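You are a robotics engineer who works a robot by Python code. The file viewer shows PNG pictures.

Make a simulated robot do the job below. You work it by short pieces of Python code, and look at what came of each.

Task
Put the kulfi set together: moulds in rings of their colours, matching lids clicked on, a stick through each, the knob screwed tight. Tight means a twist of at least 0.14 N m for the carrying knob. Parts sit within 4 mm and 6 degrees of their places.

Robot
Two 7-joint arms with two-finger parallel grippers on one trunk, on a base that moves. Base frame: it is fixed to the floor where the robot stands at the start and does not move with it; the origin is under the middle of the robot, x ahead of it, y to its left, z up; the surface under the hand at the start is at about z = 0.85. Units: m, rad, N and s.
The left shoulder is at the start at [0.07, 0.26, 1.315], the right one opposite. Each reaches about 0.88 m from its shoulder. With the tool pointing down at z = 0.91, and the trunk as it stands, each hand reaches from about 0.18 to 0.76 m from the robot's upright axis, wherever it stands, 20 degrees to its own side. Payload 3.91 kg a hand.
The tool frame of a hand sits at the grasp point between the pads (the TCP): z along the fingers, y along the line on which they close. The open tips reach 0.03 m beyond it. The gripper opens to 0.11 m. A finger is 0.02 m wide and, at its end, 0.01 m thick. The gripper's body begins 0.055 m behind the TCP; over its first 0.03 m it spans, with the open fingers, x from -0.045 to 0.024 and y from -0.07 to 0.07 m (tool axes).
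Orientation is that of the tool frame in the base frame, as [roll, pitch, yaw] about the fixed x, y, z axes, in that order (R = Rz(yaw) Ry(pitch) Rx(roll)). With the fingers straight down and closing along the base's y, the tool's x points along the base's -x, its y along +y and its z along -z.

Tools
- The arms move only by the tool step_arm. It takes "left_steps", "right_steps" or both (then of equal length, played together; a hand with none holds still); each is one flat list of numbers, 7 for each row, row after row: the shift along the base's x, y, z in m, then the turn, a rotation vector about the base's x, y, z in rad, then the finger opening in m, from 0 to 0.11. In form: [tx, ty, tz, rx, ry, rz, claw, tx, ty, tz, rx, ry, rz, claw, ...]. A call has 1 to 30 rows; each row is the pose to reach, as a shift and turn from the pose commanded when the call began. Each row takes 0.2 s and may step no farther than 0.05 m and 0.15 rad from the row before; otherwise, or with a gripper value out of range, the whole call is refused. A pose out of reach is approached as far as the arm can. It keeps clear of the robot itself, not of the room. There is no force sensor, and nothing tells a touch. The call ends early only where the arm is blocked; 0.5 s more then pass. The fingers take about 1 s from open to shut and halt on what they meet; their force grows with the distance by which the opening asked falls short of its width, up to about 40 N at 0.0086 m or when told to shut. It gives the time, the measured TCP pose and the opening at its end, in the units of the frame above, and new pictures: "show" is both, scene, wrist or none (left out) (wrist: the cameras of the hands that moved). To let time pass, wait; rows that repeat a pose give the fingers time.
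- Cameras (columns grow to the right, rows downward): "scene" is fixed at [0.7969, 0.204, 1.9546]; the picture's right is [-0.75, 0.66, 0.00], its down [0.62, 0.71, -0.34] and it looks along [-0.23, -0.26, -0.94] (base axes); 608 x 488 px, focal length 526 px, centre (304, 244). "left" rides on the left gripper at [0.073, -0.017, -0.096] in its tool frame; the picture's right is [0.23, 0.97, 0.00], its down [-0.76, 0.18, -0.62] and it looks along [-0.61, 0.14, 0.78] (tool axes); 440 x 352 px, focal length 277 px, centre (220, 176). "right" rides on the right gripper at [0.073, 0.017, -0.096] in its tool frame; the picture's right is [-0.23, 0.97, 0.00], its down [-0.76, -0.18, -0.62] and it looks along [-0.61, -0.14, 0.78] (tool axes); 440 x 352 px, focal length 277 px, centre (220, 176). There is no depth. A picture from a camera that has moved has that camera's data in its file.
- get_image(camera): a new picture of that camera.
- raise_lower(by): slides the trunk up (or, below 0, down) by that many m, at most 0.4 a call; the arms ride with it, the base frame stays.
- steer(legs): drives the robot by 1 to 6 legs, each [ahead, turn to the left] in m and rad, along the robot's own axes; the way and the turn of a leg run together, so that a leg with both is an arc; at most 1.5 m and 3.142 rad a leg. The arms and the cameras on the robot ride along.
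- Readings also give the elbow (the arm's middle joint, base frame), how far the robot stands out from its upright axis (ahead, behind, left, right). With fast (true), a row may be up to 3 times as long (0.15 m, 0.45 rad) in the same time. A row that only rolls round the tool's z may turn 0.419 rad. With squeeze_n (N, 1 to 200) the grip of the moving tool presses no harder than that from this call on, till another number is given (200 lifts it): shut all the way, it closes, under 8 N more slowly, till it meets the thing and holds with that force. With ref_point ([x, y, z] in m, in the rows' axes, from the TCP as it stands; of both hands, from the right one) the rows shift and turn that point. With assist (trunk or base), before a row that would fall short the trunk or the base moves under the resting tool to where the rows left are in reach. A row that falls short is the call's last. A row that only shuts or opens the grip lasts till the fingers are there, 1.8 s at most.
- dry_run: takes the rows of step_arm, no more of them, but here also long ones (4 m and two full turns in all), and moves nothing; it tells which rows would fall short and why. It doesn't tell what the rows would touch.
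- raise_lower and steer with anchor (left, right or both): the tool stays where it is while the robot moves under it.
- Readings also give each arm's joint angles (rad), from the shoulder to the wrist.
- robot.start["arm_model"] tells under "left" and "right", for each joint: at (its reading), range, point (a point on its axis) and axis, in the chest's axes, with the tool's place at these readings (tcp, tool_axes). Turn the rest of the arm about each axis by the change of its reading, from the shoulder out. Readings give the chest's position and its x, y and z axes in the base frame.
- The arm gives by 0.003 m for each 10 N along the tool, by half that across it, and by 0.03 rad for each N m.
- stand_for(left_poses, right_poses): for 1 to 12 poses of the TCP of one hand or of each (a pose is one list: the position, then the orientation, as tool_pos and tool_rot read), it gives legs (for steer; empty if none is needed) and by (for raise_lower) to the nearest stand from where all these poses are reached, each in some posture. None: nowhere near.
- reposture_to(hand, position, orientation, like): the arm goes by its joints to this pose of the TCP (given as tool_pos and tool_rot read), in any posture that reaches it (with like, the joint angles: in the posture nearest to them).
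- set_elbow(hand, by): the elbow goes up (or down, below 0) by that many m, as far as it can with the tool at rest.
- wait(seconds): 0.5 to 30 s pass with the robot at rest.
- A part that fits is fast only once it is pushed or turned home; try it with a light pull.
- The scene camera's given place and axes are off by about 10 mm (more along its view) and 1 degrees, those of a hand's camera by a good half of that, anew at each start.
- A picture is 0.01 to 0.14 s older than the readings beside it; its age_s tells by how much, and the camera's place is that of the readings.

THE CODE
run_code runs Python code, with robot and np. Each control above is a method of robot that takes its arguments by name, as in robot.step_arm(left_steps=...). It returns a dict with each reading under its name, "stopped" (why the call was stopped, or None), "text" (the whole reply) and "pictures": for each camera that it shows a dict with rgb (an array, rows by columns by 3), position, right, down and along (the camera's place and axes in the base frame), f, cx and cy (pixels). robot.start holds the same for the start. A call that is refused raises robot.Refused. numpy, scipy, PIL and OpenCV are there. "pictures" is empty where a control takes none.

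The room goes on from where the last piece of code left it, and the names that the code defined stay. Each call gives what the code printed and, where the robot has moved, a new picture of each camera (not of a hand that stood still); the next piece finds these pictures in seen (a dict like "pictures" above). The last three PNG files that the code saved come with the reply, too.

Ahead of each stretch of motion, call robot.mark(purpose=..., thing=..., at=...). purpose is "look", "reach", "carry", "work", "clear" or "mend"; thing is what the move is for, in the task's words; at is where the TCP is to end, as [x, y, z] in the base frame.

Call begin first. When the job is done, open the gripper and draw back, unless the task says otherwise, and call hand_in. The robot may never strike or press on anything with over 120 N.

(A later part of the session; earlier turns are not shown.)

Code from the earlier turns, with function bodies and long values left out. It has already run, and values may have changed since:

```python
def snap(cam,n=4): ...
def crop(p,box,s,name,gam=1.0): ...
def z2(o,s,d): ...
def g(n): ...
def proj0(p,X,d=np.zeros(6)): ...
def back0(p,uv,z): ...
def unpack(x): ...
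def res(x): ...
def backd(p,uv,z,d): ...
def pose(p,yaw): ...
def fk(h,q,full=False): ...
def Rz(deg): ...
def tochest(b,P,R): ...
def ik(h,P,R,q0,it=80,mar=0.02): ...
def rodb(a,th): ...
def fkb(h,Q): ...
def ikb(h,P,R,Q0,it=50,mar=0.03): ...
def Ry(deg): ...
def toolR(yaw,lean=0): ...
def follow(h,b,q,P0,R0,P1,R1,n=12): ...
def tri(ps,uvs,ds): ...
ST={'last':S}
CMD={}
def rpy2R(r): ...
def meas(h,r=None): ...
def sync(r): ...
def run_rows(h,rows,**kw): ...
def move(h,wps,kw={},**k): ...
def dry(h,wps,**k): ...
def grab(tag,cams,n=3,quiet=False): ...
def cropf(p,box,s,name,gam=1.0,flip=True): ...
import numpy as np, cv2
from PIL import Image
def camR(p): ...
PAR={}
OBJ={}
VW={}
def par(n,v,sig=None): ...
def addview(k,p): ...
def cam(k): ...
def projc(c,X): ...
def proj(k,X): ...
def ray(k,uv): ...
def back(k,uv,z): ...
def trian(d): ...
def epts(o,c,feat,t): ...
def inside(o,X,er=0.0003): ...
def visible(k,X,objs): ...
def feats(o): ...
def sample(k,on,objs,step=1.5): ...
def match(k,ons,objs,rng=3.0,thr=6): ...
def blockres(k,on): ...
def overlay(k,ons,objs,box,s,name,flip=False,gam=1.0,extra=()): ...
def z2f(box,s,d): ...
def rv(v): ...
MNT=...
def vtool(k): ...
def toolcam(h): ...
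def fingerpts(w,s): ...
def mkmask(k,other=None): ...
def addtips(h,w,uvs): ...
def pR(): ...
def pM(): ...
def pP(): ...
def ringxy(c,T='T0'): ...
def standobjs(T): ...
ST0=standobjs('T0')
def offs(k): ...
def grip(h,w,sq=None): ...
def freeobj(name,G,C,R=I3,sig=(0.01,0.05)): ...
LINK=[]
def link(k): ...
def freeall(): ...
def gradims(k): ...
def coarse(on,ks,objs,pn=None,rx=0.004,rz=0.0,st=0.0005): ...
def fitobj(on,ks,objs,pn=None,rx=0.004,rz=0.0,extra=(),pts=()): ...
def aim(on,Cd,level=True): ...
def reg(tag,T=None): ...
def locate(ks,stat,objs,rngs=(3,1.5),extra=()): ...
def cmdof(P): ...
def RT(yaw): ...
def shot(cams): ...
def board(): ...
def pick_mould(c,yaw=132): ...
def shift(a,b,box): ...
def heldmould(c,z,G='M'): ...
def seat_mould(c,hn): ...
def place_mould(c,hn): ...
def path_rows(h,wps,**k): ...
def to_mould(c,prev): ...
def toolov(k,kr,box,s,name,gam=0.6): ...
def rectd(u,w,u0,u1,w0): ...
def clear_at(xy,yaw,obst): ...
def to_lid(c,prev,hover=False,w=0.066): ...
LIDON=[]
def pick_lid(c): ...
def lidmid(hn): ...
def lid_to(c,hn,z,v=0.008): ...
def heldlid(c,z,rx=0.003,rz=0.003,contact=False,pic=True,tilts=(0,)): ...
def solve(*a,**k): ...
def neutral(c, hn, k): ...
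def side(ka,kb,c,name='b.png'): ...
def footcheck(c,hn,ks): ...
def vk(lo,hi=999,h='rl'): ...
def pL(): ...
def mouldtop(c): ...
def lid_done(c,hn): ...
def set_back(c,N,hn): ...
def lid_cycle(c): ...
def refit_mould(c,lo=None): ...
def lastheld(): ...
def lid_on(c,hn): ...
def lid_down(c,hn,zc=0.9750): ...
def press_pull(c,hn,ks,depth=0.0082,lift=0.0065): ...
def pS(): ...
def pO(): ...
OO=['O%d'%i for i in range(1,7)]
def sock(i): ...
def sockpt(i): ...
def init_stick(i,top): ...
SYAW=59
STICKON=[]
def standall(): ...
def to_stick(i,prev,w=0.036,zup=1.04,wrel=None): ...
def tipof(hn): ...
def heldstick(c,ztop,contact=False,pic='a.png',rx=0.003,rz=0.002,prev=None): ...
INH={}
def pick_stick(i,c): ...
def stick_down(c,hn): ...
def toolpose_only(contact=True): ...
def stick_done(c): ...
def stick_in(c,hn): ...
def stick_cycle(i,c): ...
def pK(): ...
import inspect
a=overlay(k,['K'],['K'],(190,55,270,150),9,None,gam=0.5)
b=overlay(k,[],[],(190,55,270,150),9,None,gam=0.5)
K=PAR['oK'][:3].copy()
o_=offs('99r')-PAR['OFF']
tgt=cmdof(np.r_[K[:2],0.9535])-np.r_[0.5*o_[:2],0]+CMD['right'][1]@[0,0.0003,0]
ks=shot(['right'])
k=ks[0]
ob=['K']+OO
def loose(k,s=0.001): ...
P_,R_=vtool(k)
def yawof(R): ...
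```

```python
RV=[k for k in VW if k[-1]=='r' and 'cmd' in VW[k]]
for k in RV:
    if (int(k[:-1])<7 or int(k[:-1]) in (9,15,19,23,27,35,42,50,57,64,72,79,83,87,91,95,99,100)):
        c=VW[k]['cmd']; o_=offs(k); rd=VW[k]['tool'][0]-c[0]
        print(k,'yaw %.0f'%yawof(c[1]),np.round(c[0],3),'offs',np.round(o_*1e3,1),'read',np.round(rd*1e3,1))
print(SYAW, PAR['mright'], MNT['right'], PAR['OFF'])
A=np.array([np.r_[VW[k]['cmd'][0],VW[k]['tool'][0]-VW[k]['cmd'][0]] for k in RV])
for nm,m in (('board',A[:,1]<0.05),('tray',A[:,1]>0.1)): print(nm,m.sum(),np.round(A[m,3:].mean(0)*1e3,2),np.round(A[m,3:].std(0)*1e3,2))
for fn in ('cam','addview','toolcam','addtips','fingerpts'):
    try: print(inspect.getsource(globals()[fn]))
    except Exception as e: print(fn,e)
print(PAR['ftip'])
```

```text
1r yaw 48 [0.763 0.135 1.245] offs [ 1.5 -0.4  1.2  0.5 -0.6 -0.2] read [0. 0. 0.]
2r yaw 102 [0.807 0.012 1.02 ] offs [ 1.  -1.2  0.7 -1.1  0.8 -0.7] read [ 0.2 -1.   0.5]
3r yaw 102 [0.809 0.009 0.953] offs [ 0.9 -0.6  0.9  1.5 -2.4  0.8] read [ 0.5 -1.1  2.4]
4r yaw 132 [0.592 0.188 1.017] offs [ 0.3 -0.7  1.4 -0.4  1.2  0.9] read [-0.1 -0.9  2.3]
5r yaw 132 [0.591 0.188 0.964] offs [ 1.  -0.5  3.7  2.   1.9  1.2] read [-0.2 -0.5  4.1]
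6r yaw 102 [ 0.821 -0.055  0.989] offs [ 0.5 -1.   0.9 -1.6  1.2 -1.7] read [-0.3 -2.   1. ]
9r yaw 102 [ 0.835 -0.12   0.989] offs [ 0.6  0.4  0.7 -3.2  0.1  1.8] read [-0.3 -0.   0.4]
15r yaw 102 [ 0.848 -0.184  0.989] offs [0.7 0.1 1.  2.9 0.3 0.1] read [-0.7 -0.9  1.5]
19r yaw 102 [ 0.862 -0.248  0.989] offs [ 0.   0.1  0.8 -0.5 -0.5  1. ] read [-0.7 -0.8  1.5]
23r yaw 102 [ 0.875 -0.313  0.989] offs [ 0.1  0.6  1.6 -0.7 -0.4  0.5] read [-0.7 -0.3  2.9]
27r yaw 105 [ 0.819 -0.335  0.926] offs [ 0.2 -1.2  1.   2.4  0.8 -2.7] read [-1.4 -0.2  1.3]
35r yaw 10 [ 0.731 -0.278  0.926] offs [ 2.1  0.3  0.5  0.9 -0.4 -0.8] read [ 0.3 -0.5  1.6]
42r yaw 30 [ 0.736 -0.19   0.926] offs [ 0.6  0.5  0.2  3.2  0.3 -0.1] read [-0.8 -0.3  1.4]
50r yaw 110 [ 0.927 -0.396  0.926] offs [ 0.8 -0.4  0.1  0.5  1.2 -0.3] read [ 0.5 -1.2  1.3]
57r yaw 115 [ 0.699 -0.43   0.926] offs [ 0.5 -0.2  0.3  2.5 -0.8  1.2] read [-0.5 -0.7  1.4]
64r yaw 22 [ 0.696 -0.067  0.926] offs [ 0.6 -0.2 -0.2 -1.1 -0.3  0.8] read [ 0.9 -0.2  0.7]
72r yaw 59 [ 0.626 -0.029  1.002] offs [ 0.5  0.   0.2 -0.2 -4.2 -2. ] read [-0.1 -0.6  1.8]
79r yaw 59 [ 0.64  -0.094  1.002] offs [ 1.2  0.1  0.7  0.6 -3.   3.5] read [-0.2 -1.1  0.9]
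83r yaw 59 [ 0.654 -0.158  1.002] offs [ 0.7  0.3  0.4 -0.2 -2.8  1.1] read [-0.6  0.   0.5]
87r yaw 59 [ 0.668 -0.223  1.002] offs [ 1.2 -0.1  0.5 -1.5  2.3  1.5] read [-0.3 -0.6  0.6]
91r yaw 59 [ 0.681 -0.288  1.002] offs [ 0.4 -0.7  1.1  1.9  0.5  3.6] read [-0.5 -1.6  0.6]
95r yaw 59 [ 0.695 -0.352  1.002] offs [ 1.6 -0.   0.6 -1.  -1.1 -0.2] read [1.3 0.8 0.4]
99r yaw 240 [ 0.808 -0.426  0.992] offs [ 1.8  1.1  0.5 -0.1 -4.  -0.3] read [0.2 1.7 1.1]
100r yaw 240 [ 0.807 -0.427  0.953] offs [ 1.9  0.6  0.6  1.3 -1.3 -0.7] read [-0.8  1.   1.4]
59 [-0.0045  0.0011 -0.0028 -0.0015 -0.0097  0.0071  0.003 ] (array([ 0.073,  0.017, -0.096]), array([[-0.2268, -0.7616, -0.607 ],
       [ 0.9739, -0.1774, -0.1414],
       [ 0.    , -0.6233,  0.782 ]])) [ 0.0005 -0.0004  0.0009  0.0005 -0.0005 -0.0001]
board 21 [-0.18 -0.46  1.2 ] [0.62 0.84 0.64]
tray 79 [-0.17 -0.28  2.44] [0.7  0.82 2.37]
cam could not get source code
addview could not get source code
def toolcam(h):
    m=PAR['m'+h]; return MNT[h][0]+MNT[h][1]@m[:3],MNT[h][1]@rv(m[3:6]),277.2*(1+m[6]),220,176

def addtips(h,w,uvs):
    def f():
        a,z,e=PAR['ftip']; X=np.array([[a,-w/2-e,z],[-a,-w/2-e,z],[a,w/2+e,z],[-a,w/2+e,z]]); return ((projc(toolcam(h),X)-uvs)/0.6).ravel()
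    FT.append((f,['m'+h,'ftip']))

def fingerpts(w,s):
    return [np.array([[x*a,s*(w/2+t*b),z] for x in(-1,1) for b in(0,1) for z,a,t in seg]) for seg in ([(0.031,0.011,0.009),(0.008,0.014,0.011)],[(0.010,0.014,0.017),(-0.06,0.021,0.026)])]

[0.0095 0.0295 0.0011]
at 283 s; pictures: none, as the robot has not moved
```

```python
d=CMD['right'][1]@np.array([-0.00064,-0.0004,0])
robot.mark(purpose='reach',thing='carrying knob',at=(CMD['right'][0]+d).tolist())
r=run_rows('right',[[d[0],d[1],0,0,0,0,0.036],[d[0],d[1],0,0,0,0,0.0]],squeeze_n=20)
ks=shot(['right']); k=ks[0]; loose(k)
freeobj('hK','K',PAR['oK'][:3].copy(),sig=(0.002,0.02)); ob=['hK']+OO
for rng in (4,2.5,1.5):
    match(k,ob,ob,rng=rng)
    solve(['v'+k,'ohK'],keys=[(k,o) for o in ob],pts=LINK,it=3)
P_,R_=vtool(k); C,R=OBJ['hK']['pose']()
print('offs',np.round((offs(k)-PAR['OFF'])*1e3,2),'moved',np.round((C-PAR['oK'][:3])*1e3,2),'K in tool',np.round(R_.T@(C-P_)*1e3,2),'axis in tool',np.round(np.degrees((R_.T@R[:,2])[:2]),2))
a=overlay(k,['hK'],ob,(180,65,285,195),7,None,gam=0.55); b=overlay(k,[],[],(180,65,285,195),7,None,gam=0.55)
Image.fromarray(np.hstack([a,b])).save('b.png')
```

```text
right t=284.7 pos [ 0.8081 -0.4283  0.9541] err mm [ 1.5 -1.2  1.5] rot err deg [-0.04 -0.03  0.15] open 0.0306 rows 2
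offs [ 1.61  0.1  -0.02  0.45 -0.17  0.3 ] moved [ 0.3  -0.95  0.27] K in tool [-0.02 -0.32  9.15] axis in tool [-0.36  0.23]
at 285 s; pictures: scene, right, b.png
```

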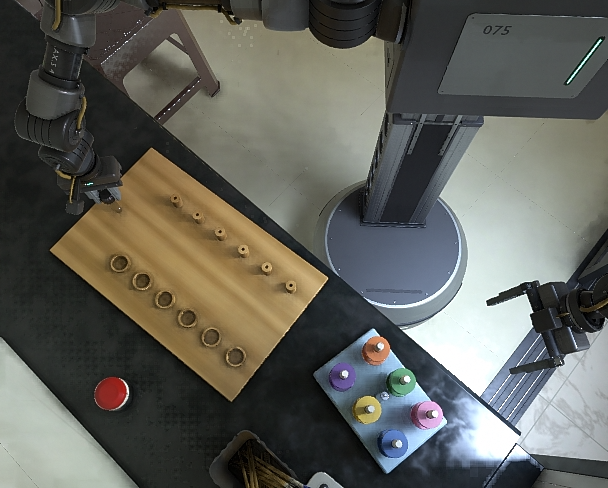

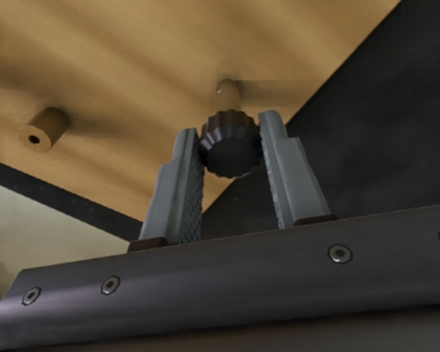

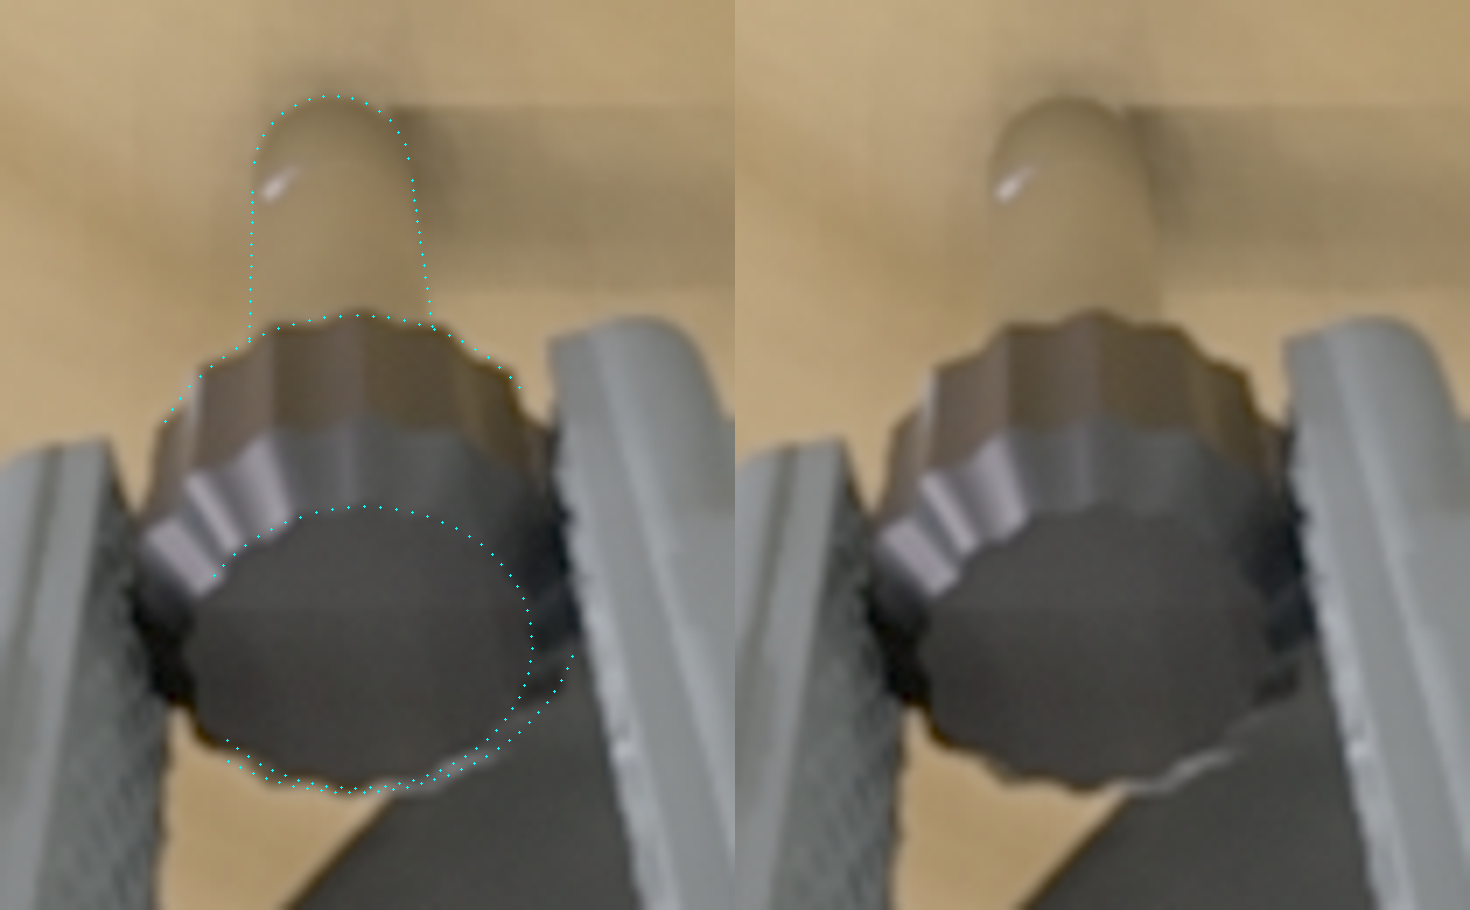

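```python
INH['hK']=(R_.T@(C-P_),R_.T@R[:,2]); KPICK=k
p=CMD['right'][0]; xy=ringxy('post'); h=cmdof(np.r_[xy,1.07])
f1=(0.10-p[1])/(h[1]-p[1])
wps=[(np.r_[p[:2],0.975],None,None,0.015),(np.r_[p[:2],1.0],None,None),(np.r_[p[:2]+(h-p)[:2]*f1,1.108],RT(240+43*f1),None),(np.r_[h[:2],1.108],RT(283),None),(h,None,None,0.015)]
assert 'every row is in reach' in dry('right',wps,blend=0.012)['text']
robot.mark(purpose='carry',thing='carrying knob',at=[xy[0],xy[1],1.04])
move('right',wps,blend=0.012)
print(ST['last']['right_joint angles'])
def heldknob(contact=False,pic='a.png',fit=True):
    ks=shot(['right','left'] if LEFTOBS else ['right']); hn='h'+ks[0][:-1]
    if contact: LINK[:]=[l for l in LINK if 'v'+ks[0] not in l[1]]
    else: loose(ks[0])
    C0,A0=INH['hK']
    def put():
        P_,R_=vtool(ks[0]); freeobj(hn,'K',P_+R_@C0,rv(np.cross([0,0,1],R_@A0)),sig=(0.001,0.01)); return P_,R_
    put(); ob=standall()+[hn]
    locate(ks,ST0+LIDON+STICKON,ob,rngs=(4,2.5,1.5)); P_,R_=put()
    if fit: fitobj(hn,ks,ob,rx=0)
    C,R=OBJ[hn]['pose'](); b=C-R[:,2]*PAR['dK'][5]; o_=offs(ks[0])-PAR['OFF']; xy=ringxy('post')
    print('KNOB top-post',np.round((C[:2]-xy)*1e3,2),'bottom-post',np.round((b[:2]-xy)*1e3,2),'top z %.4f bottom z %.4f'%(C[2],b[2]),'tilt',np.round(np.degrees(PAR['o'+hn][3:]),2),'in tool',np.round(R_.T@(C-P_)*1e3,2),np.round(np.degrees((R_.T@R[:,2])[:2]),2),'give',np.round(o_*1e3,1))
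    if pic:
        ims=[overlay(ks[0],[hn,'postT0'],ob,(180,45,285,195),6,None,gam=0.6),overlay(ks[0],[],[],(180,45,285,195),6,None,gam=0.6)]
        Image.fromarray(np.hstack(ims)).save(pic)
        if LEFTOBS:
            u=proj(ks[1],np.r_[xy,0.9475])[0].round().astype(int); bx=(u[0]-40,u[1]-15,u[0]+40,u[1]+110)
            Image.fromarray(np.hstack([overlay(ks[1],[hn,'postT0'],ob,bx,7,None,flip=True),overlay(ks[1],[],[],bx,7,None,flip=True)])).save('b.png')
    return hn,ks
LEFTOBS=True
hn,ks=heldknob()
```

```text
22 rows; every row is in reach
right t=289.6 pos [0.6365 0.2588 1.0709] err mm [-1.4 -2.1  1.8] rot err deg [-0.11 -0.21  0.07] open 0.0306 rows 22
[1.653, 0.255, -1.981, 1.466, -1.194, 0.117, -1.321]
KNOB top-post [ 0.19 -0.84] bottom-post [ 0.05 -0.38] top z 1.0602 bottom z 0.9762 tilt [0.32 0.09] in tool [-0.2  -0.37  9.71] [-0.52  0.14] give [ 0.5 -0.5 -0.  -2.8 -2.8  1.6]
at 290 s; pictures: scene, right, a.png, b.png
```

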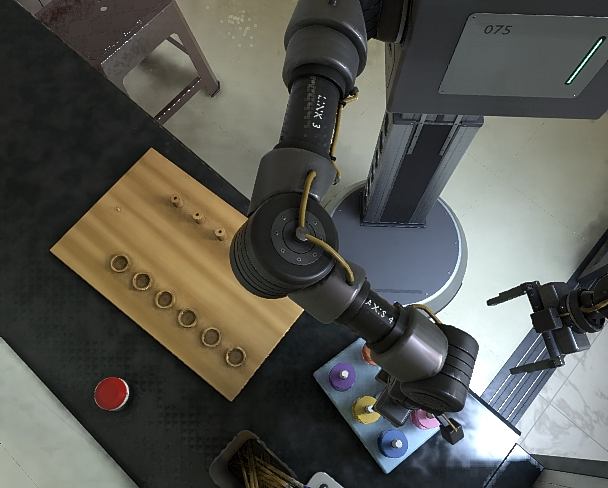

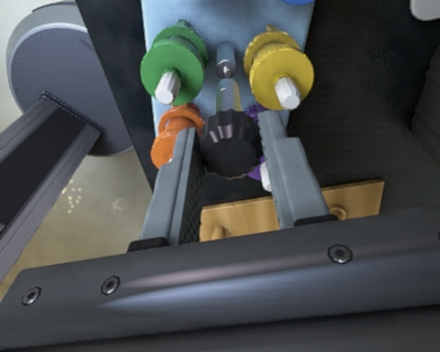

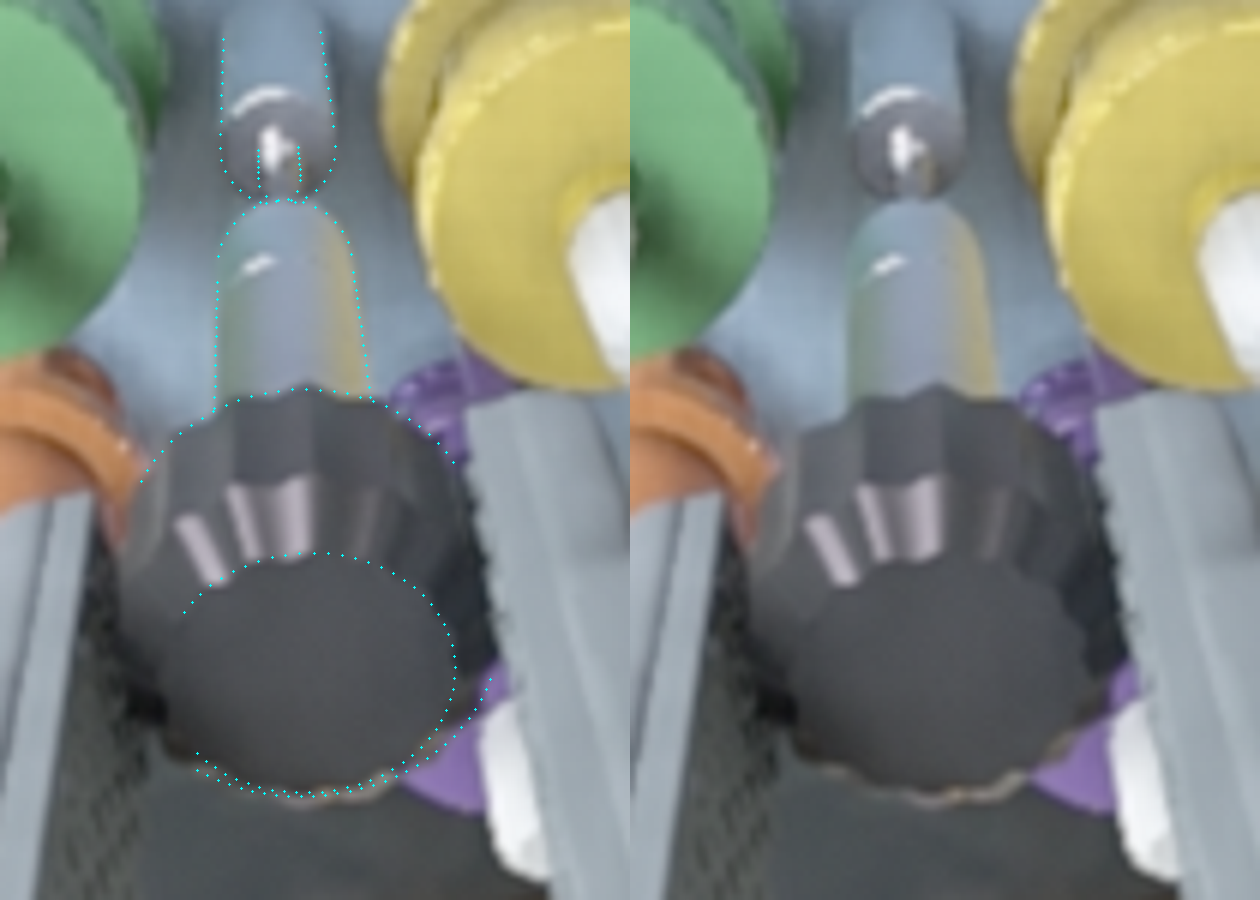

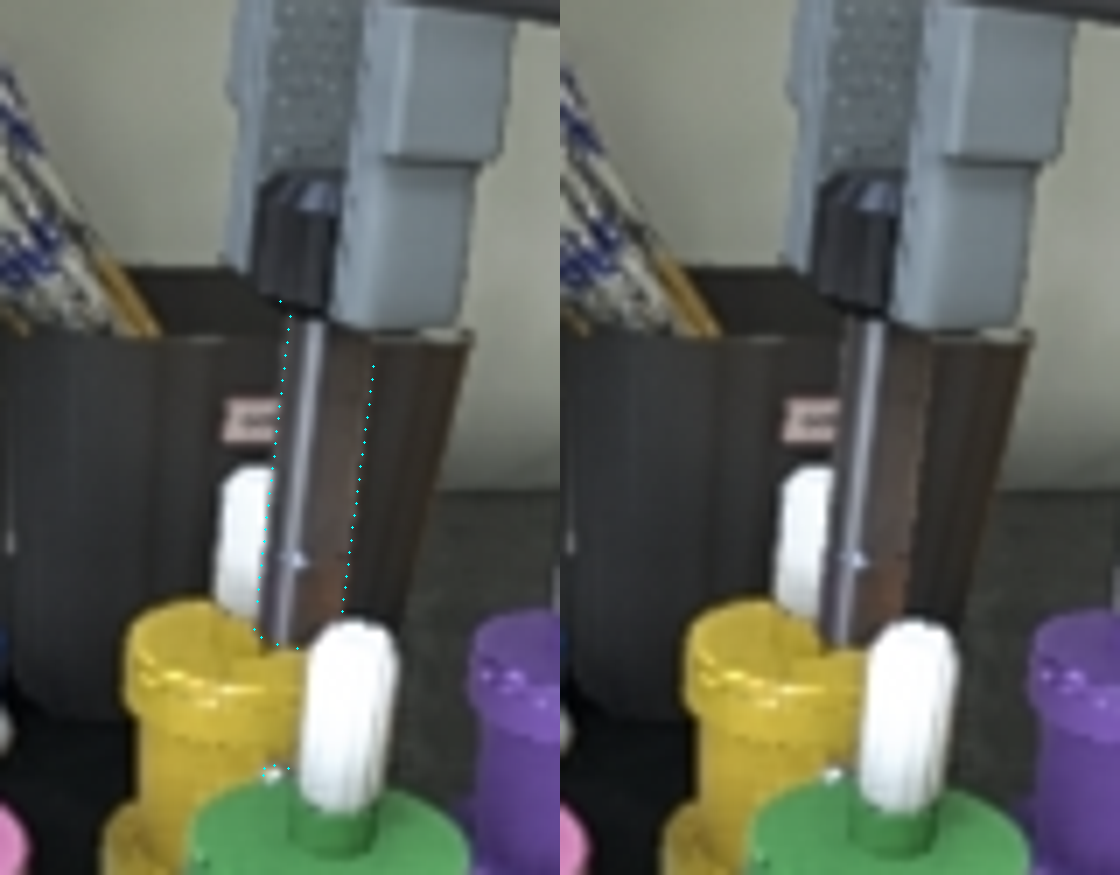

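```python
C,R=OBJ[hn]['pose'](); b=C-R[:,2]*PAR['dK'][5]; p=CMD['right'][0].copy(); YAW=372
tgt=np.r_[p[:2]+[-0.0002,0.0003],p[2]+(0.9505-b[2])]
wps=[(tgt+[0,0,0.004],RT(YAW),None),(tgt,None,None,0.004)]
assert 'every row is in reach' in dry('right',wps,blend=0.002)['text']
robot.mark(purpose='carry',thing='carrying knob',at=[xy[0],xy[1],1.04])
move('right',wps,blend=0.002)
print(ST['last']['right_joint angles'])
hn,ks=heldknob()
```

```text
15 rows; every row is in reach
right t=293.0 pos [0.6382 0.2616 1.0453] err mm [0.5 0.4 1.9] rot err deg [-0.04 -0.16 -0.29] open 0.0306 rows 15
[1.738, 0.173, -2.269, 1.482, -0.916, 0.22, -2.766]
KNOB top-post [0.87 0.68] bottom-post [ 0.57 -0.06] top z 1.0357 bottom z 0.9517 tilt [-0.5  0.2] in tool [ 0.2  -0.34  8.87] [-0.44  0.35] give [ 1.2  0.8  0.3 -1.3 -2.8 -3.8]
at 293 s; pictures: scene, right, a.png, b.png
```

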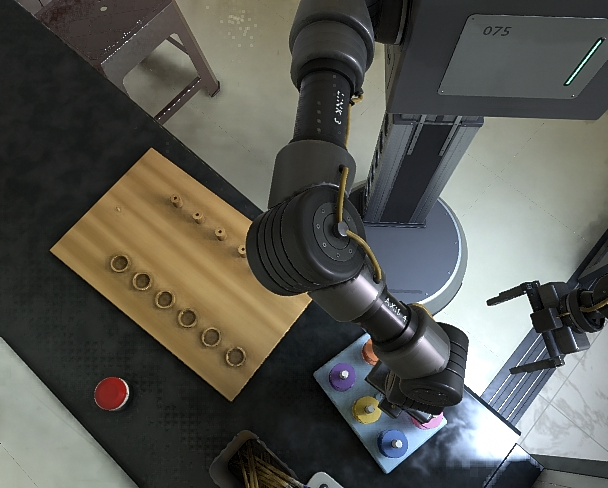

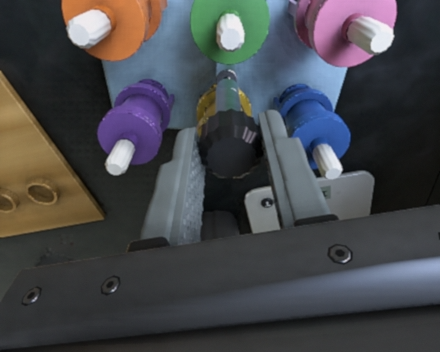

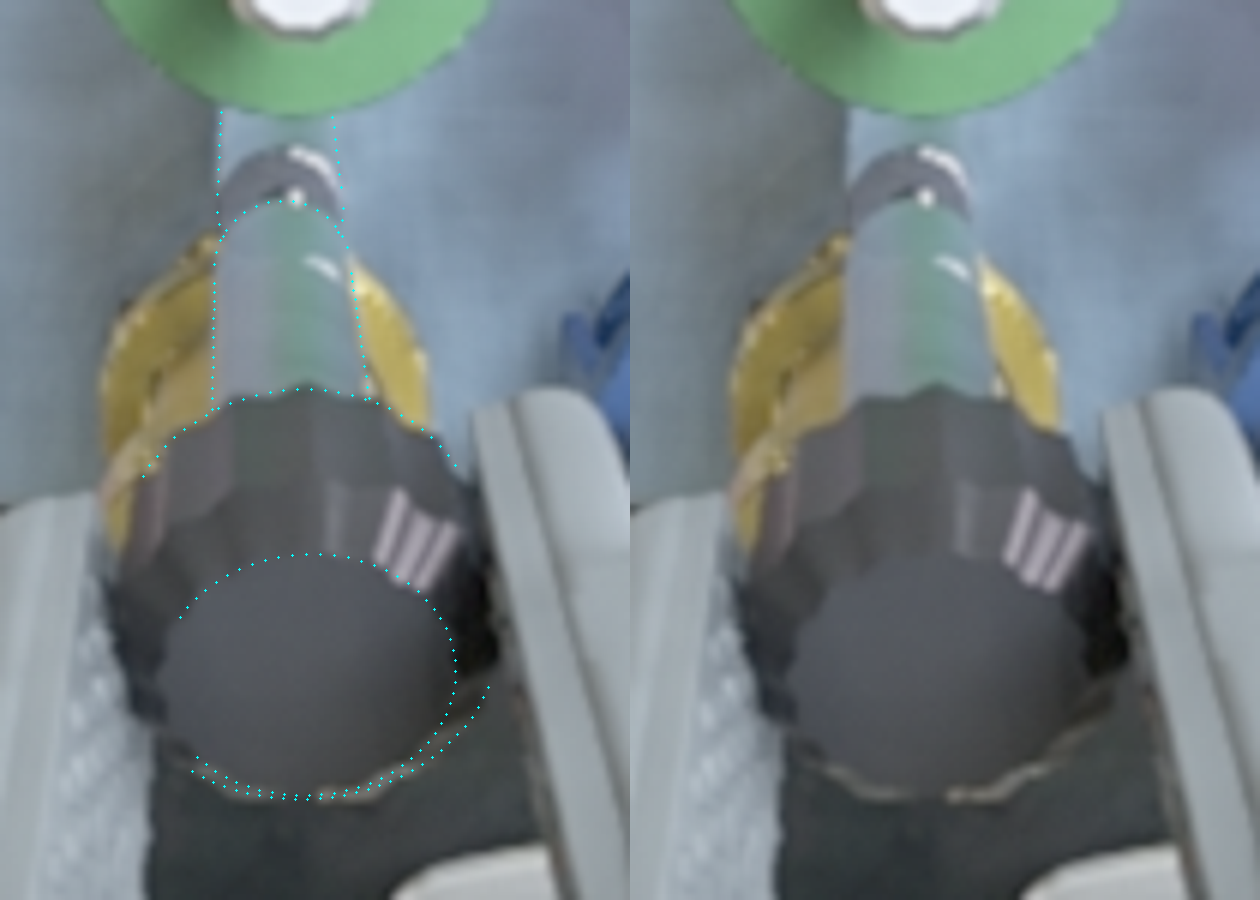

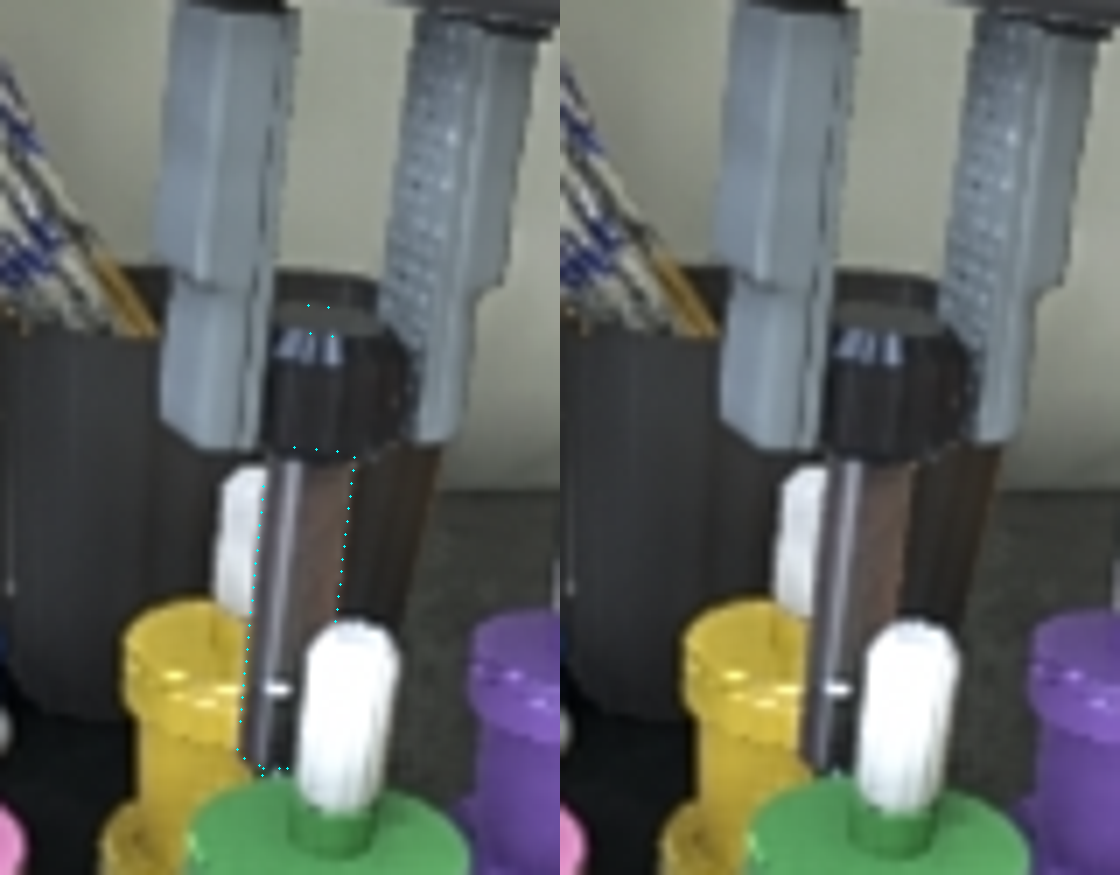

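```python
p=CMD['right'][0].copy(); d=np.array([-0.0006,-0.0002])
robot.mark(purpose='carry',thing='carrying knob',at=[xy[0],xy[1],1.038])
move('right',[(p+np.r_[d,-0.002],None,None,0.002),(p+np.r_[d,-0.0075],None,None,0.002)],blend=0.0005)
kprev=ks
hn,ks=heldknob(contact=True)
print('slip',shift(kprev[0],ks[0],(212,105,250,150)))
```

```text
right t=294.1 pos [0.6377 0.2607 1.0378] err mm [ 0.6 -0.3  1.9] rot err deg [-0.05 -0.1  -0.28] open 0.0306 rows 4
KNOB top-post [0.1  0.26] bottom-post [-0.2  -0.49] top z 1.0281 bottom z 0.9441 tilt [-0.51  0.2 ] in tool [ 0.22 -0.38  8.77] [-0.45  0.28] give [ 1.   0.6  0.1 -2.6 -3.1 -4.8]
slip (array([-0.  ,  0.05], dtype=float32), 0.984)
at 294 s; pictures: scene, right, a.png, b.png
```

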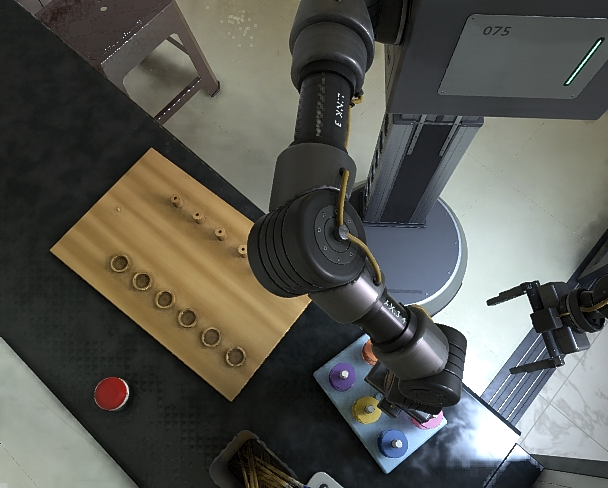

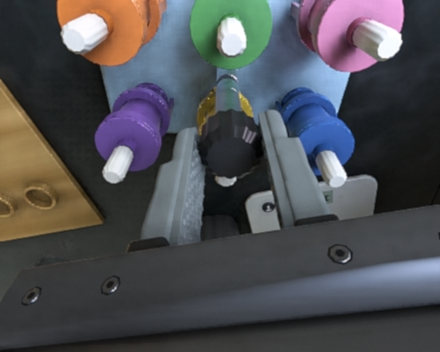

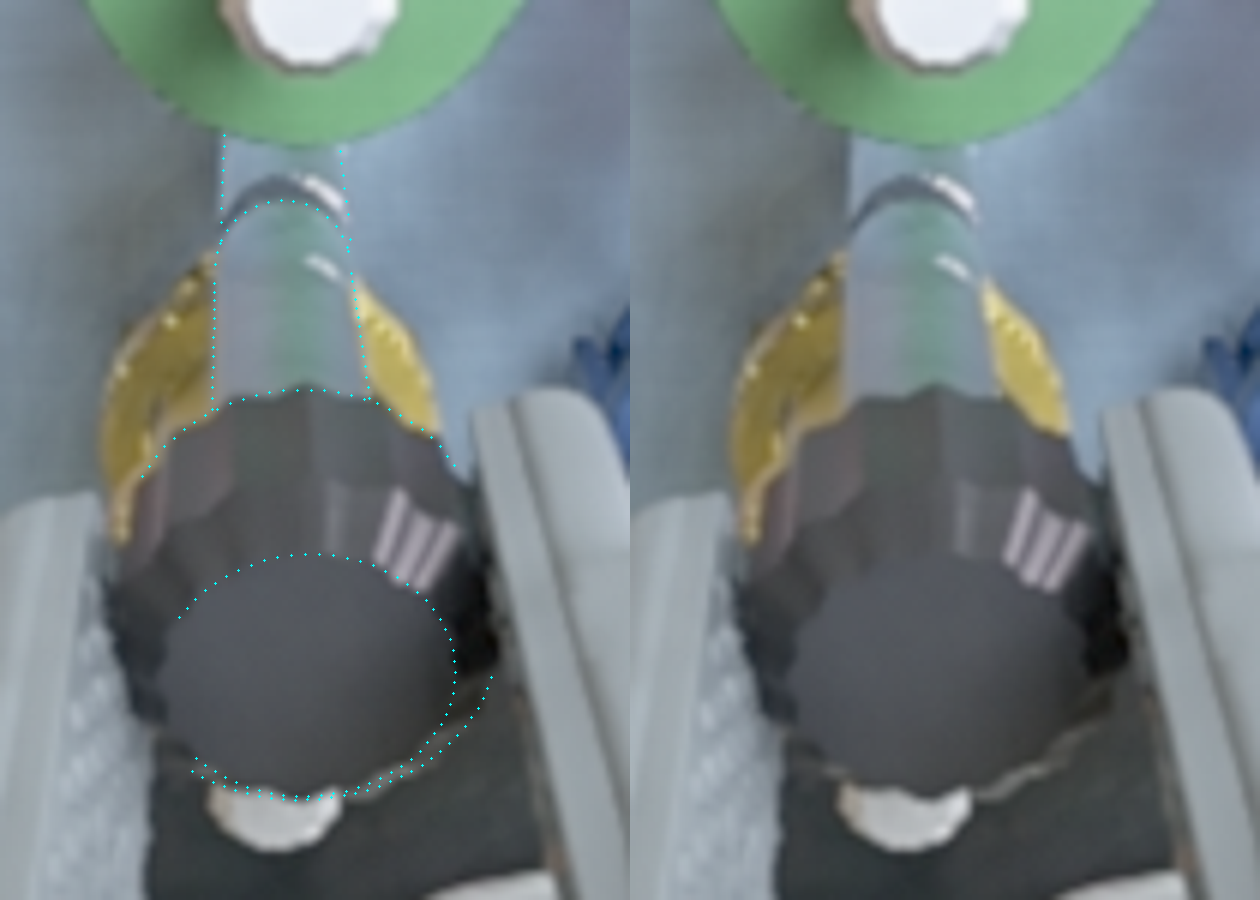

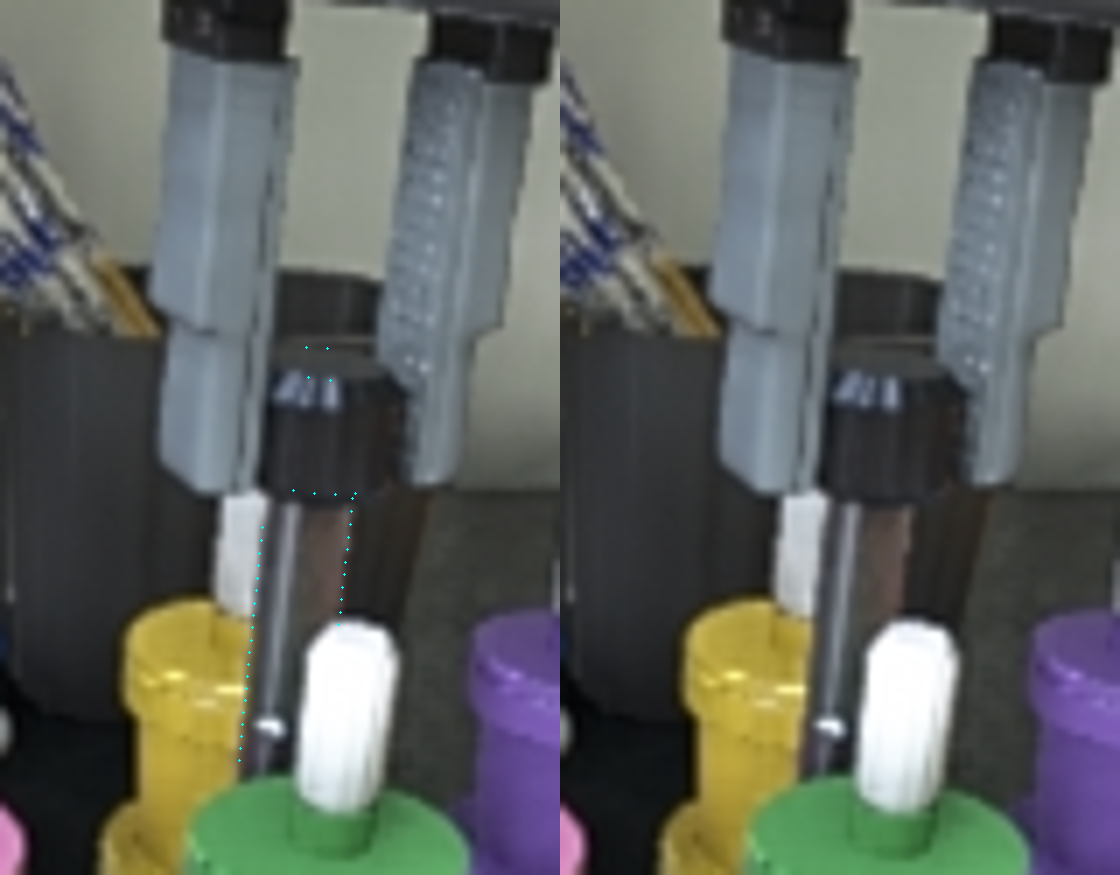

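```python
p=CMD['right'][0].copy()
robot.mark(purpose='carry',thing='carrying knob',at=[xy[0],xy[1],1.031])
move('right',[(p+[0,0.0001,-0.0065],None,None,0.002)])
kprev=ks
hn,ks=heldknob(contact=True)
print('slip',shift(kprev[0],ks[0],(212,105,250,150)))
```

```text
right t=295.0 pos [0.6384 0.2588 1.0335] err mm [ 1.3 -2.3  4.1] rot err deg [-0.04 -0.16 -0.29] open 0.0306 rows 4
KNOB top-post [ 0.12 -0.06] bottom-post [-0.4  -0.33] top z 1.0245 bottom z 0.9405 tilt [-0.19  0.35] in tool [ 0.18 -0.41  8.83] [-0.59 -0.05] give [ 1.   0.2  3.1 -1.9 -4.  -4.3]
slip (array([-0.07,  0.07], dtype=float32), 0.994)
at 295 s; pictures: scene, right, a.png, b.png
```

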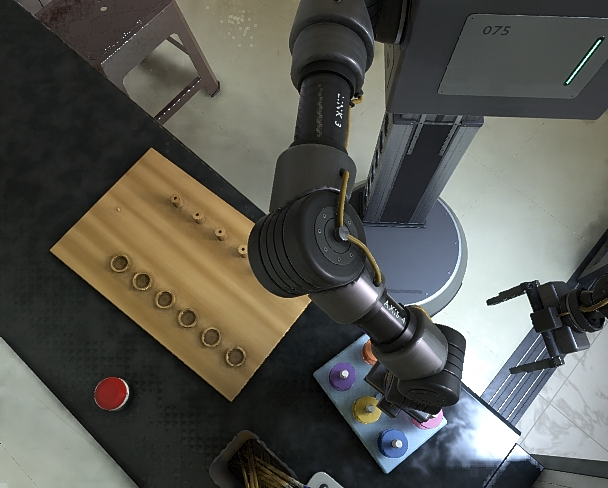

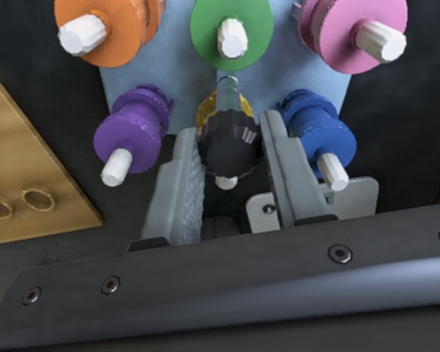

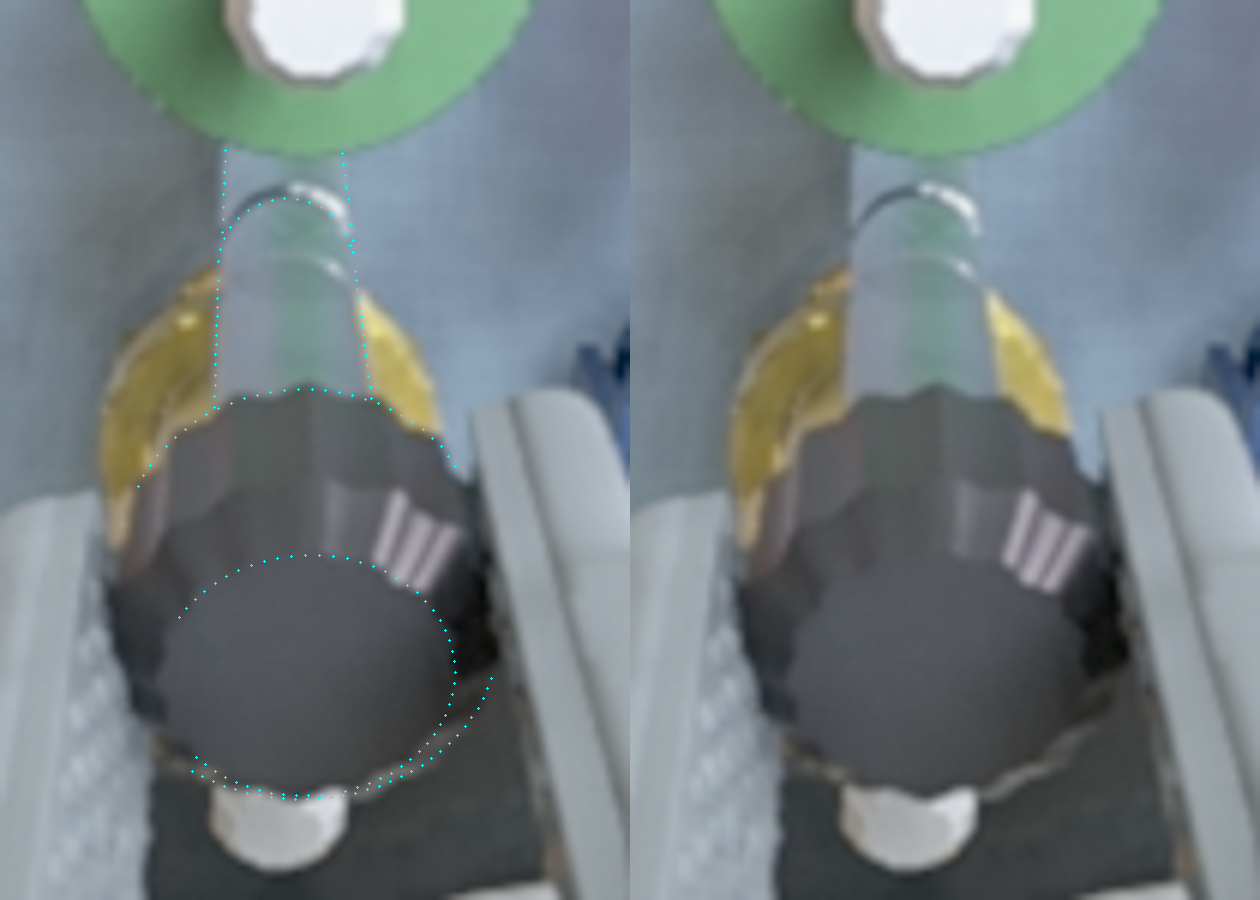

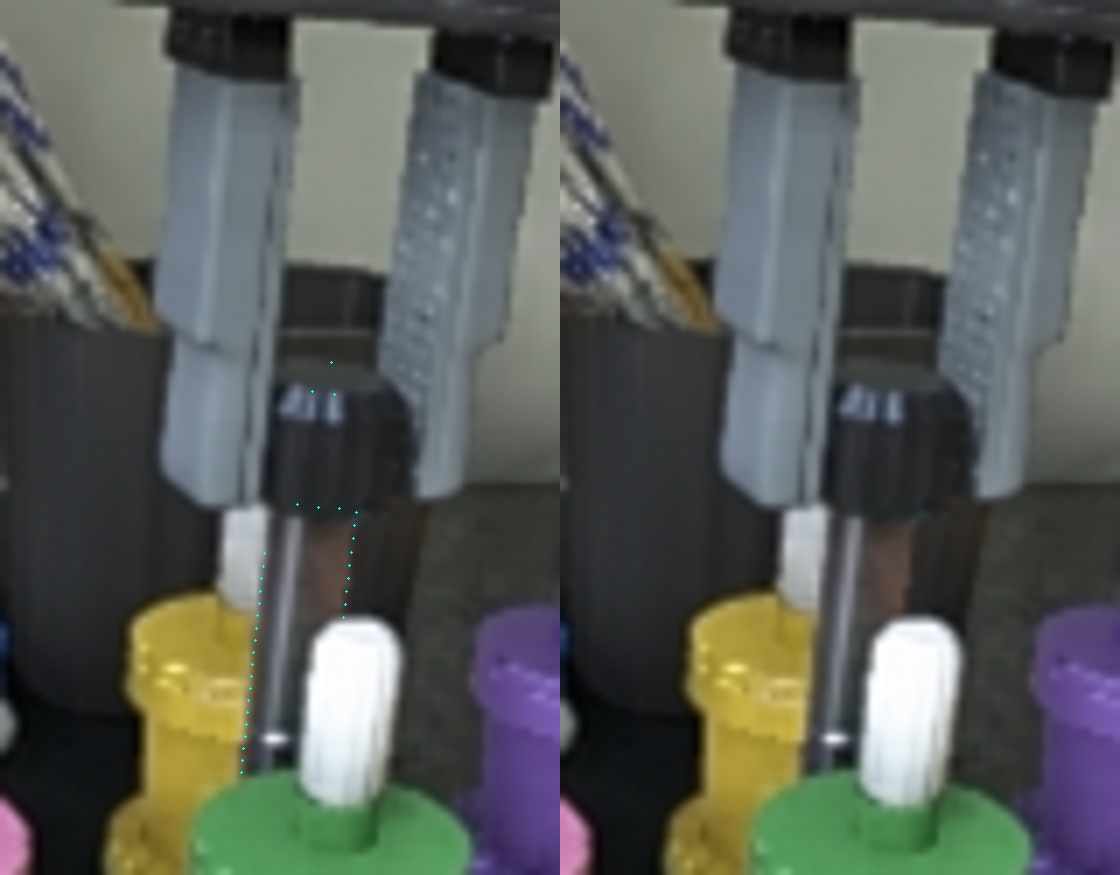

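```python
T=PAR['T0']; Rt=Rz(np.degrees(T[2]))
def L2B(x,y,z): return np.r_[T[:2],0]+Rt@np.array([x,y,0.])+[0,0,z]
from PIL import ImageDraw
def drawpts(k,X,box,s,flip=False,gam=1.0):
    a=np.clip(VW[k]['rgb'],0,255); a=255*(a/255)**gam
    im=Image.fromarray(a.astype(np.uint8)).crop(box); im=im.resize((int(im.width*s),int(im.height*s)),Image.BICUBIC); d=ImageDraw.Draw(im)
    for u in proj(k,np.array(X)):
        x,y=(u[0]-box[0])*s,(u[1]-box[1])*s; d.ellipse((x-1.2,y-1.2,x+1.2,y+1.2),fill=(255,0,0))
    return im.rotate(180) if flip else im
def plate(hx,hy,z):
    t=np.linspace(-1,1,25); return [L2B(hx*a,hy*b,z) for a,b in [(s,q) for s in(-1,1) for q in t]+[(q,s) for s in(-1,1) for q in t]]
X=plate(0.075,0.118,0.872)+plate(0.075,0.118,0.853)[:25]
drawpts('99l',X,(135,10,355,190),5,True).save('a.png')
drawpts('102r',X,(60,0,380,200),4).save('b.png')
drawpts('98r',X,(60,0,380,220),4,gam=0.7).save('c.png')
print(PAR['grid'],PAR['dR'],PAR['zR'])
```

```text
[0.042  0.0751] [0.0253 0.0186 0.0074] [0.9095]
at 295 s; pictures: a.png, b.png, c.png
```

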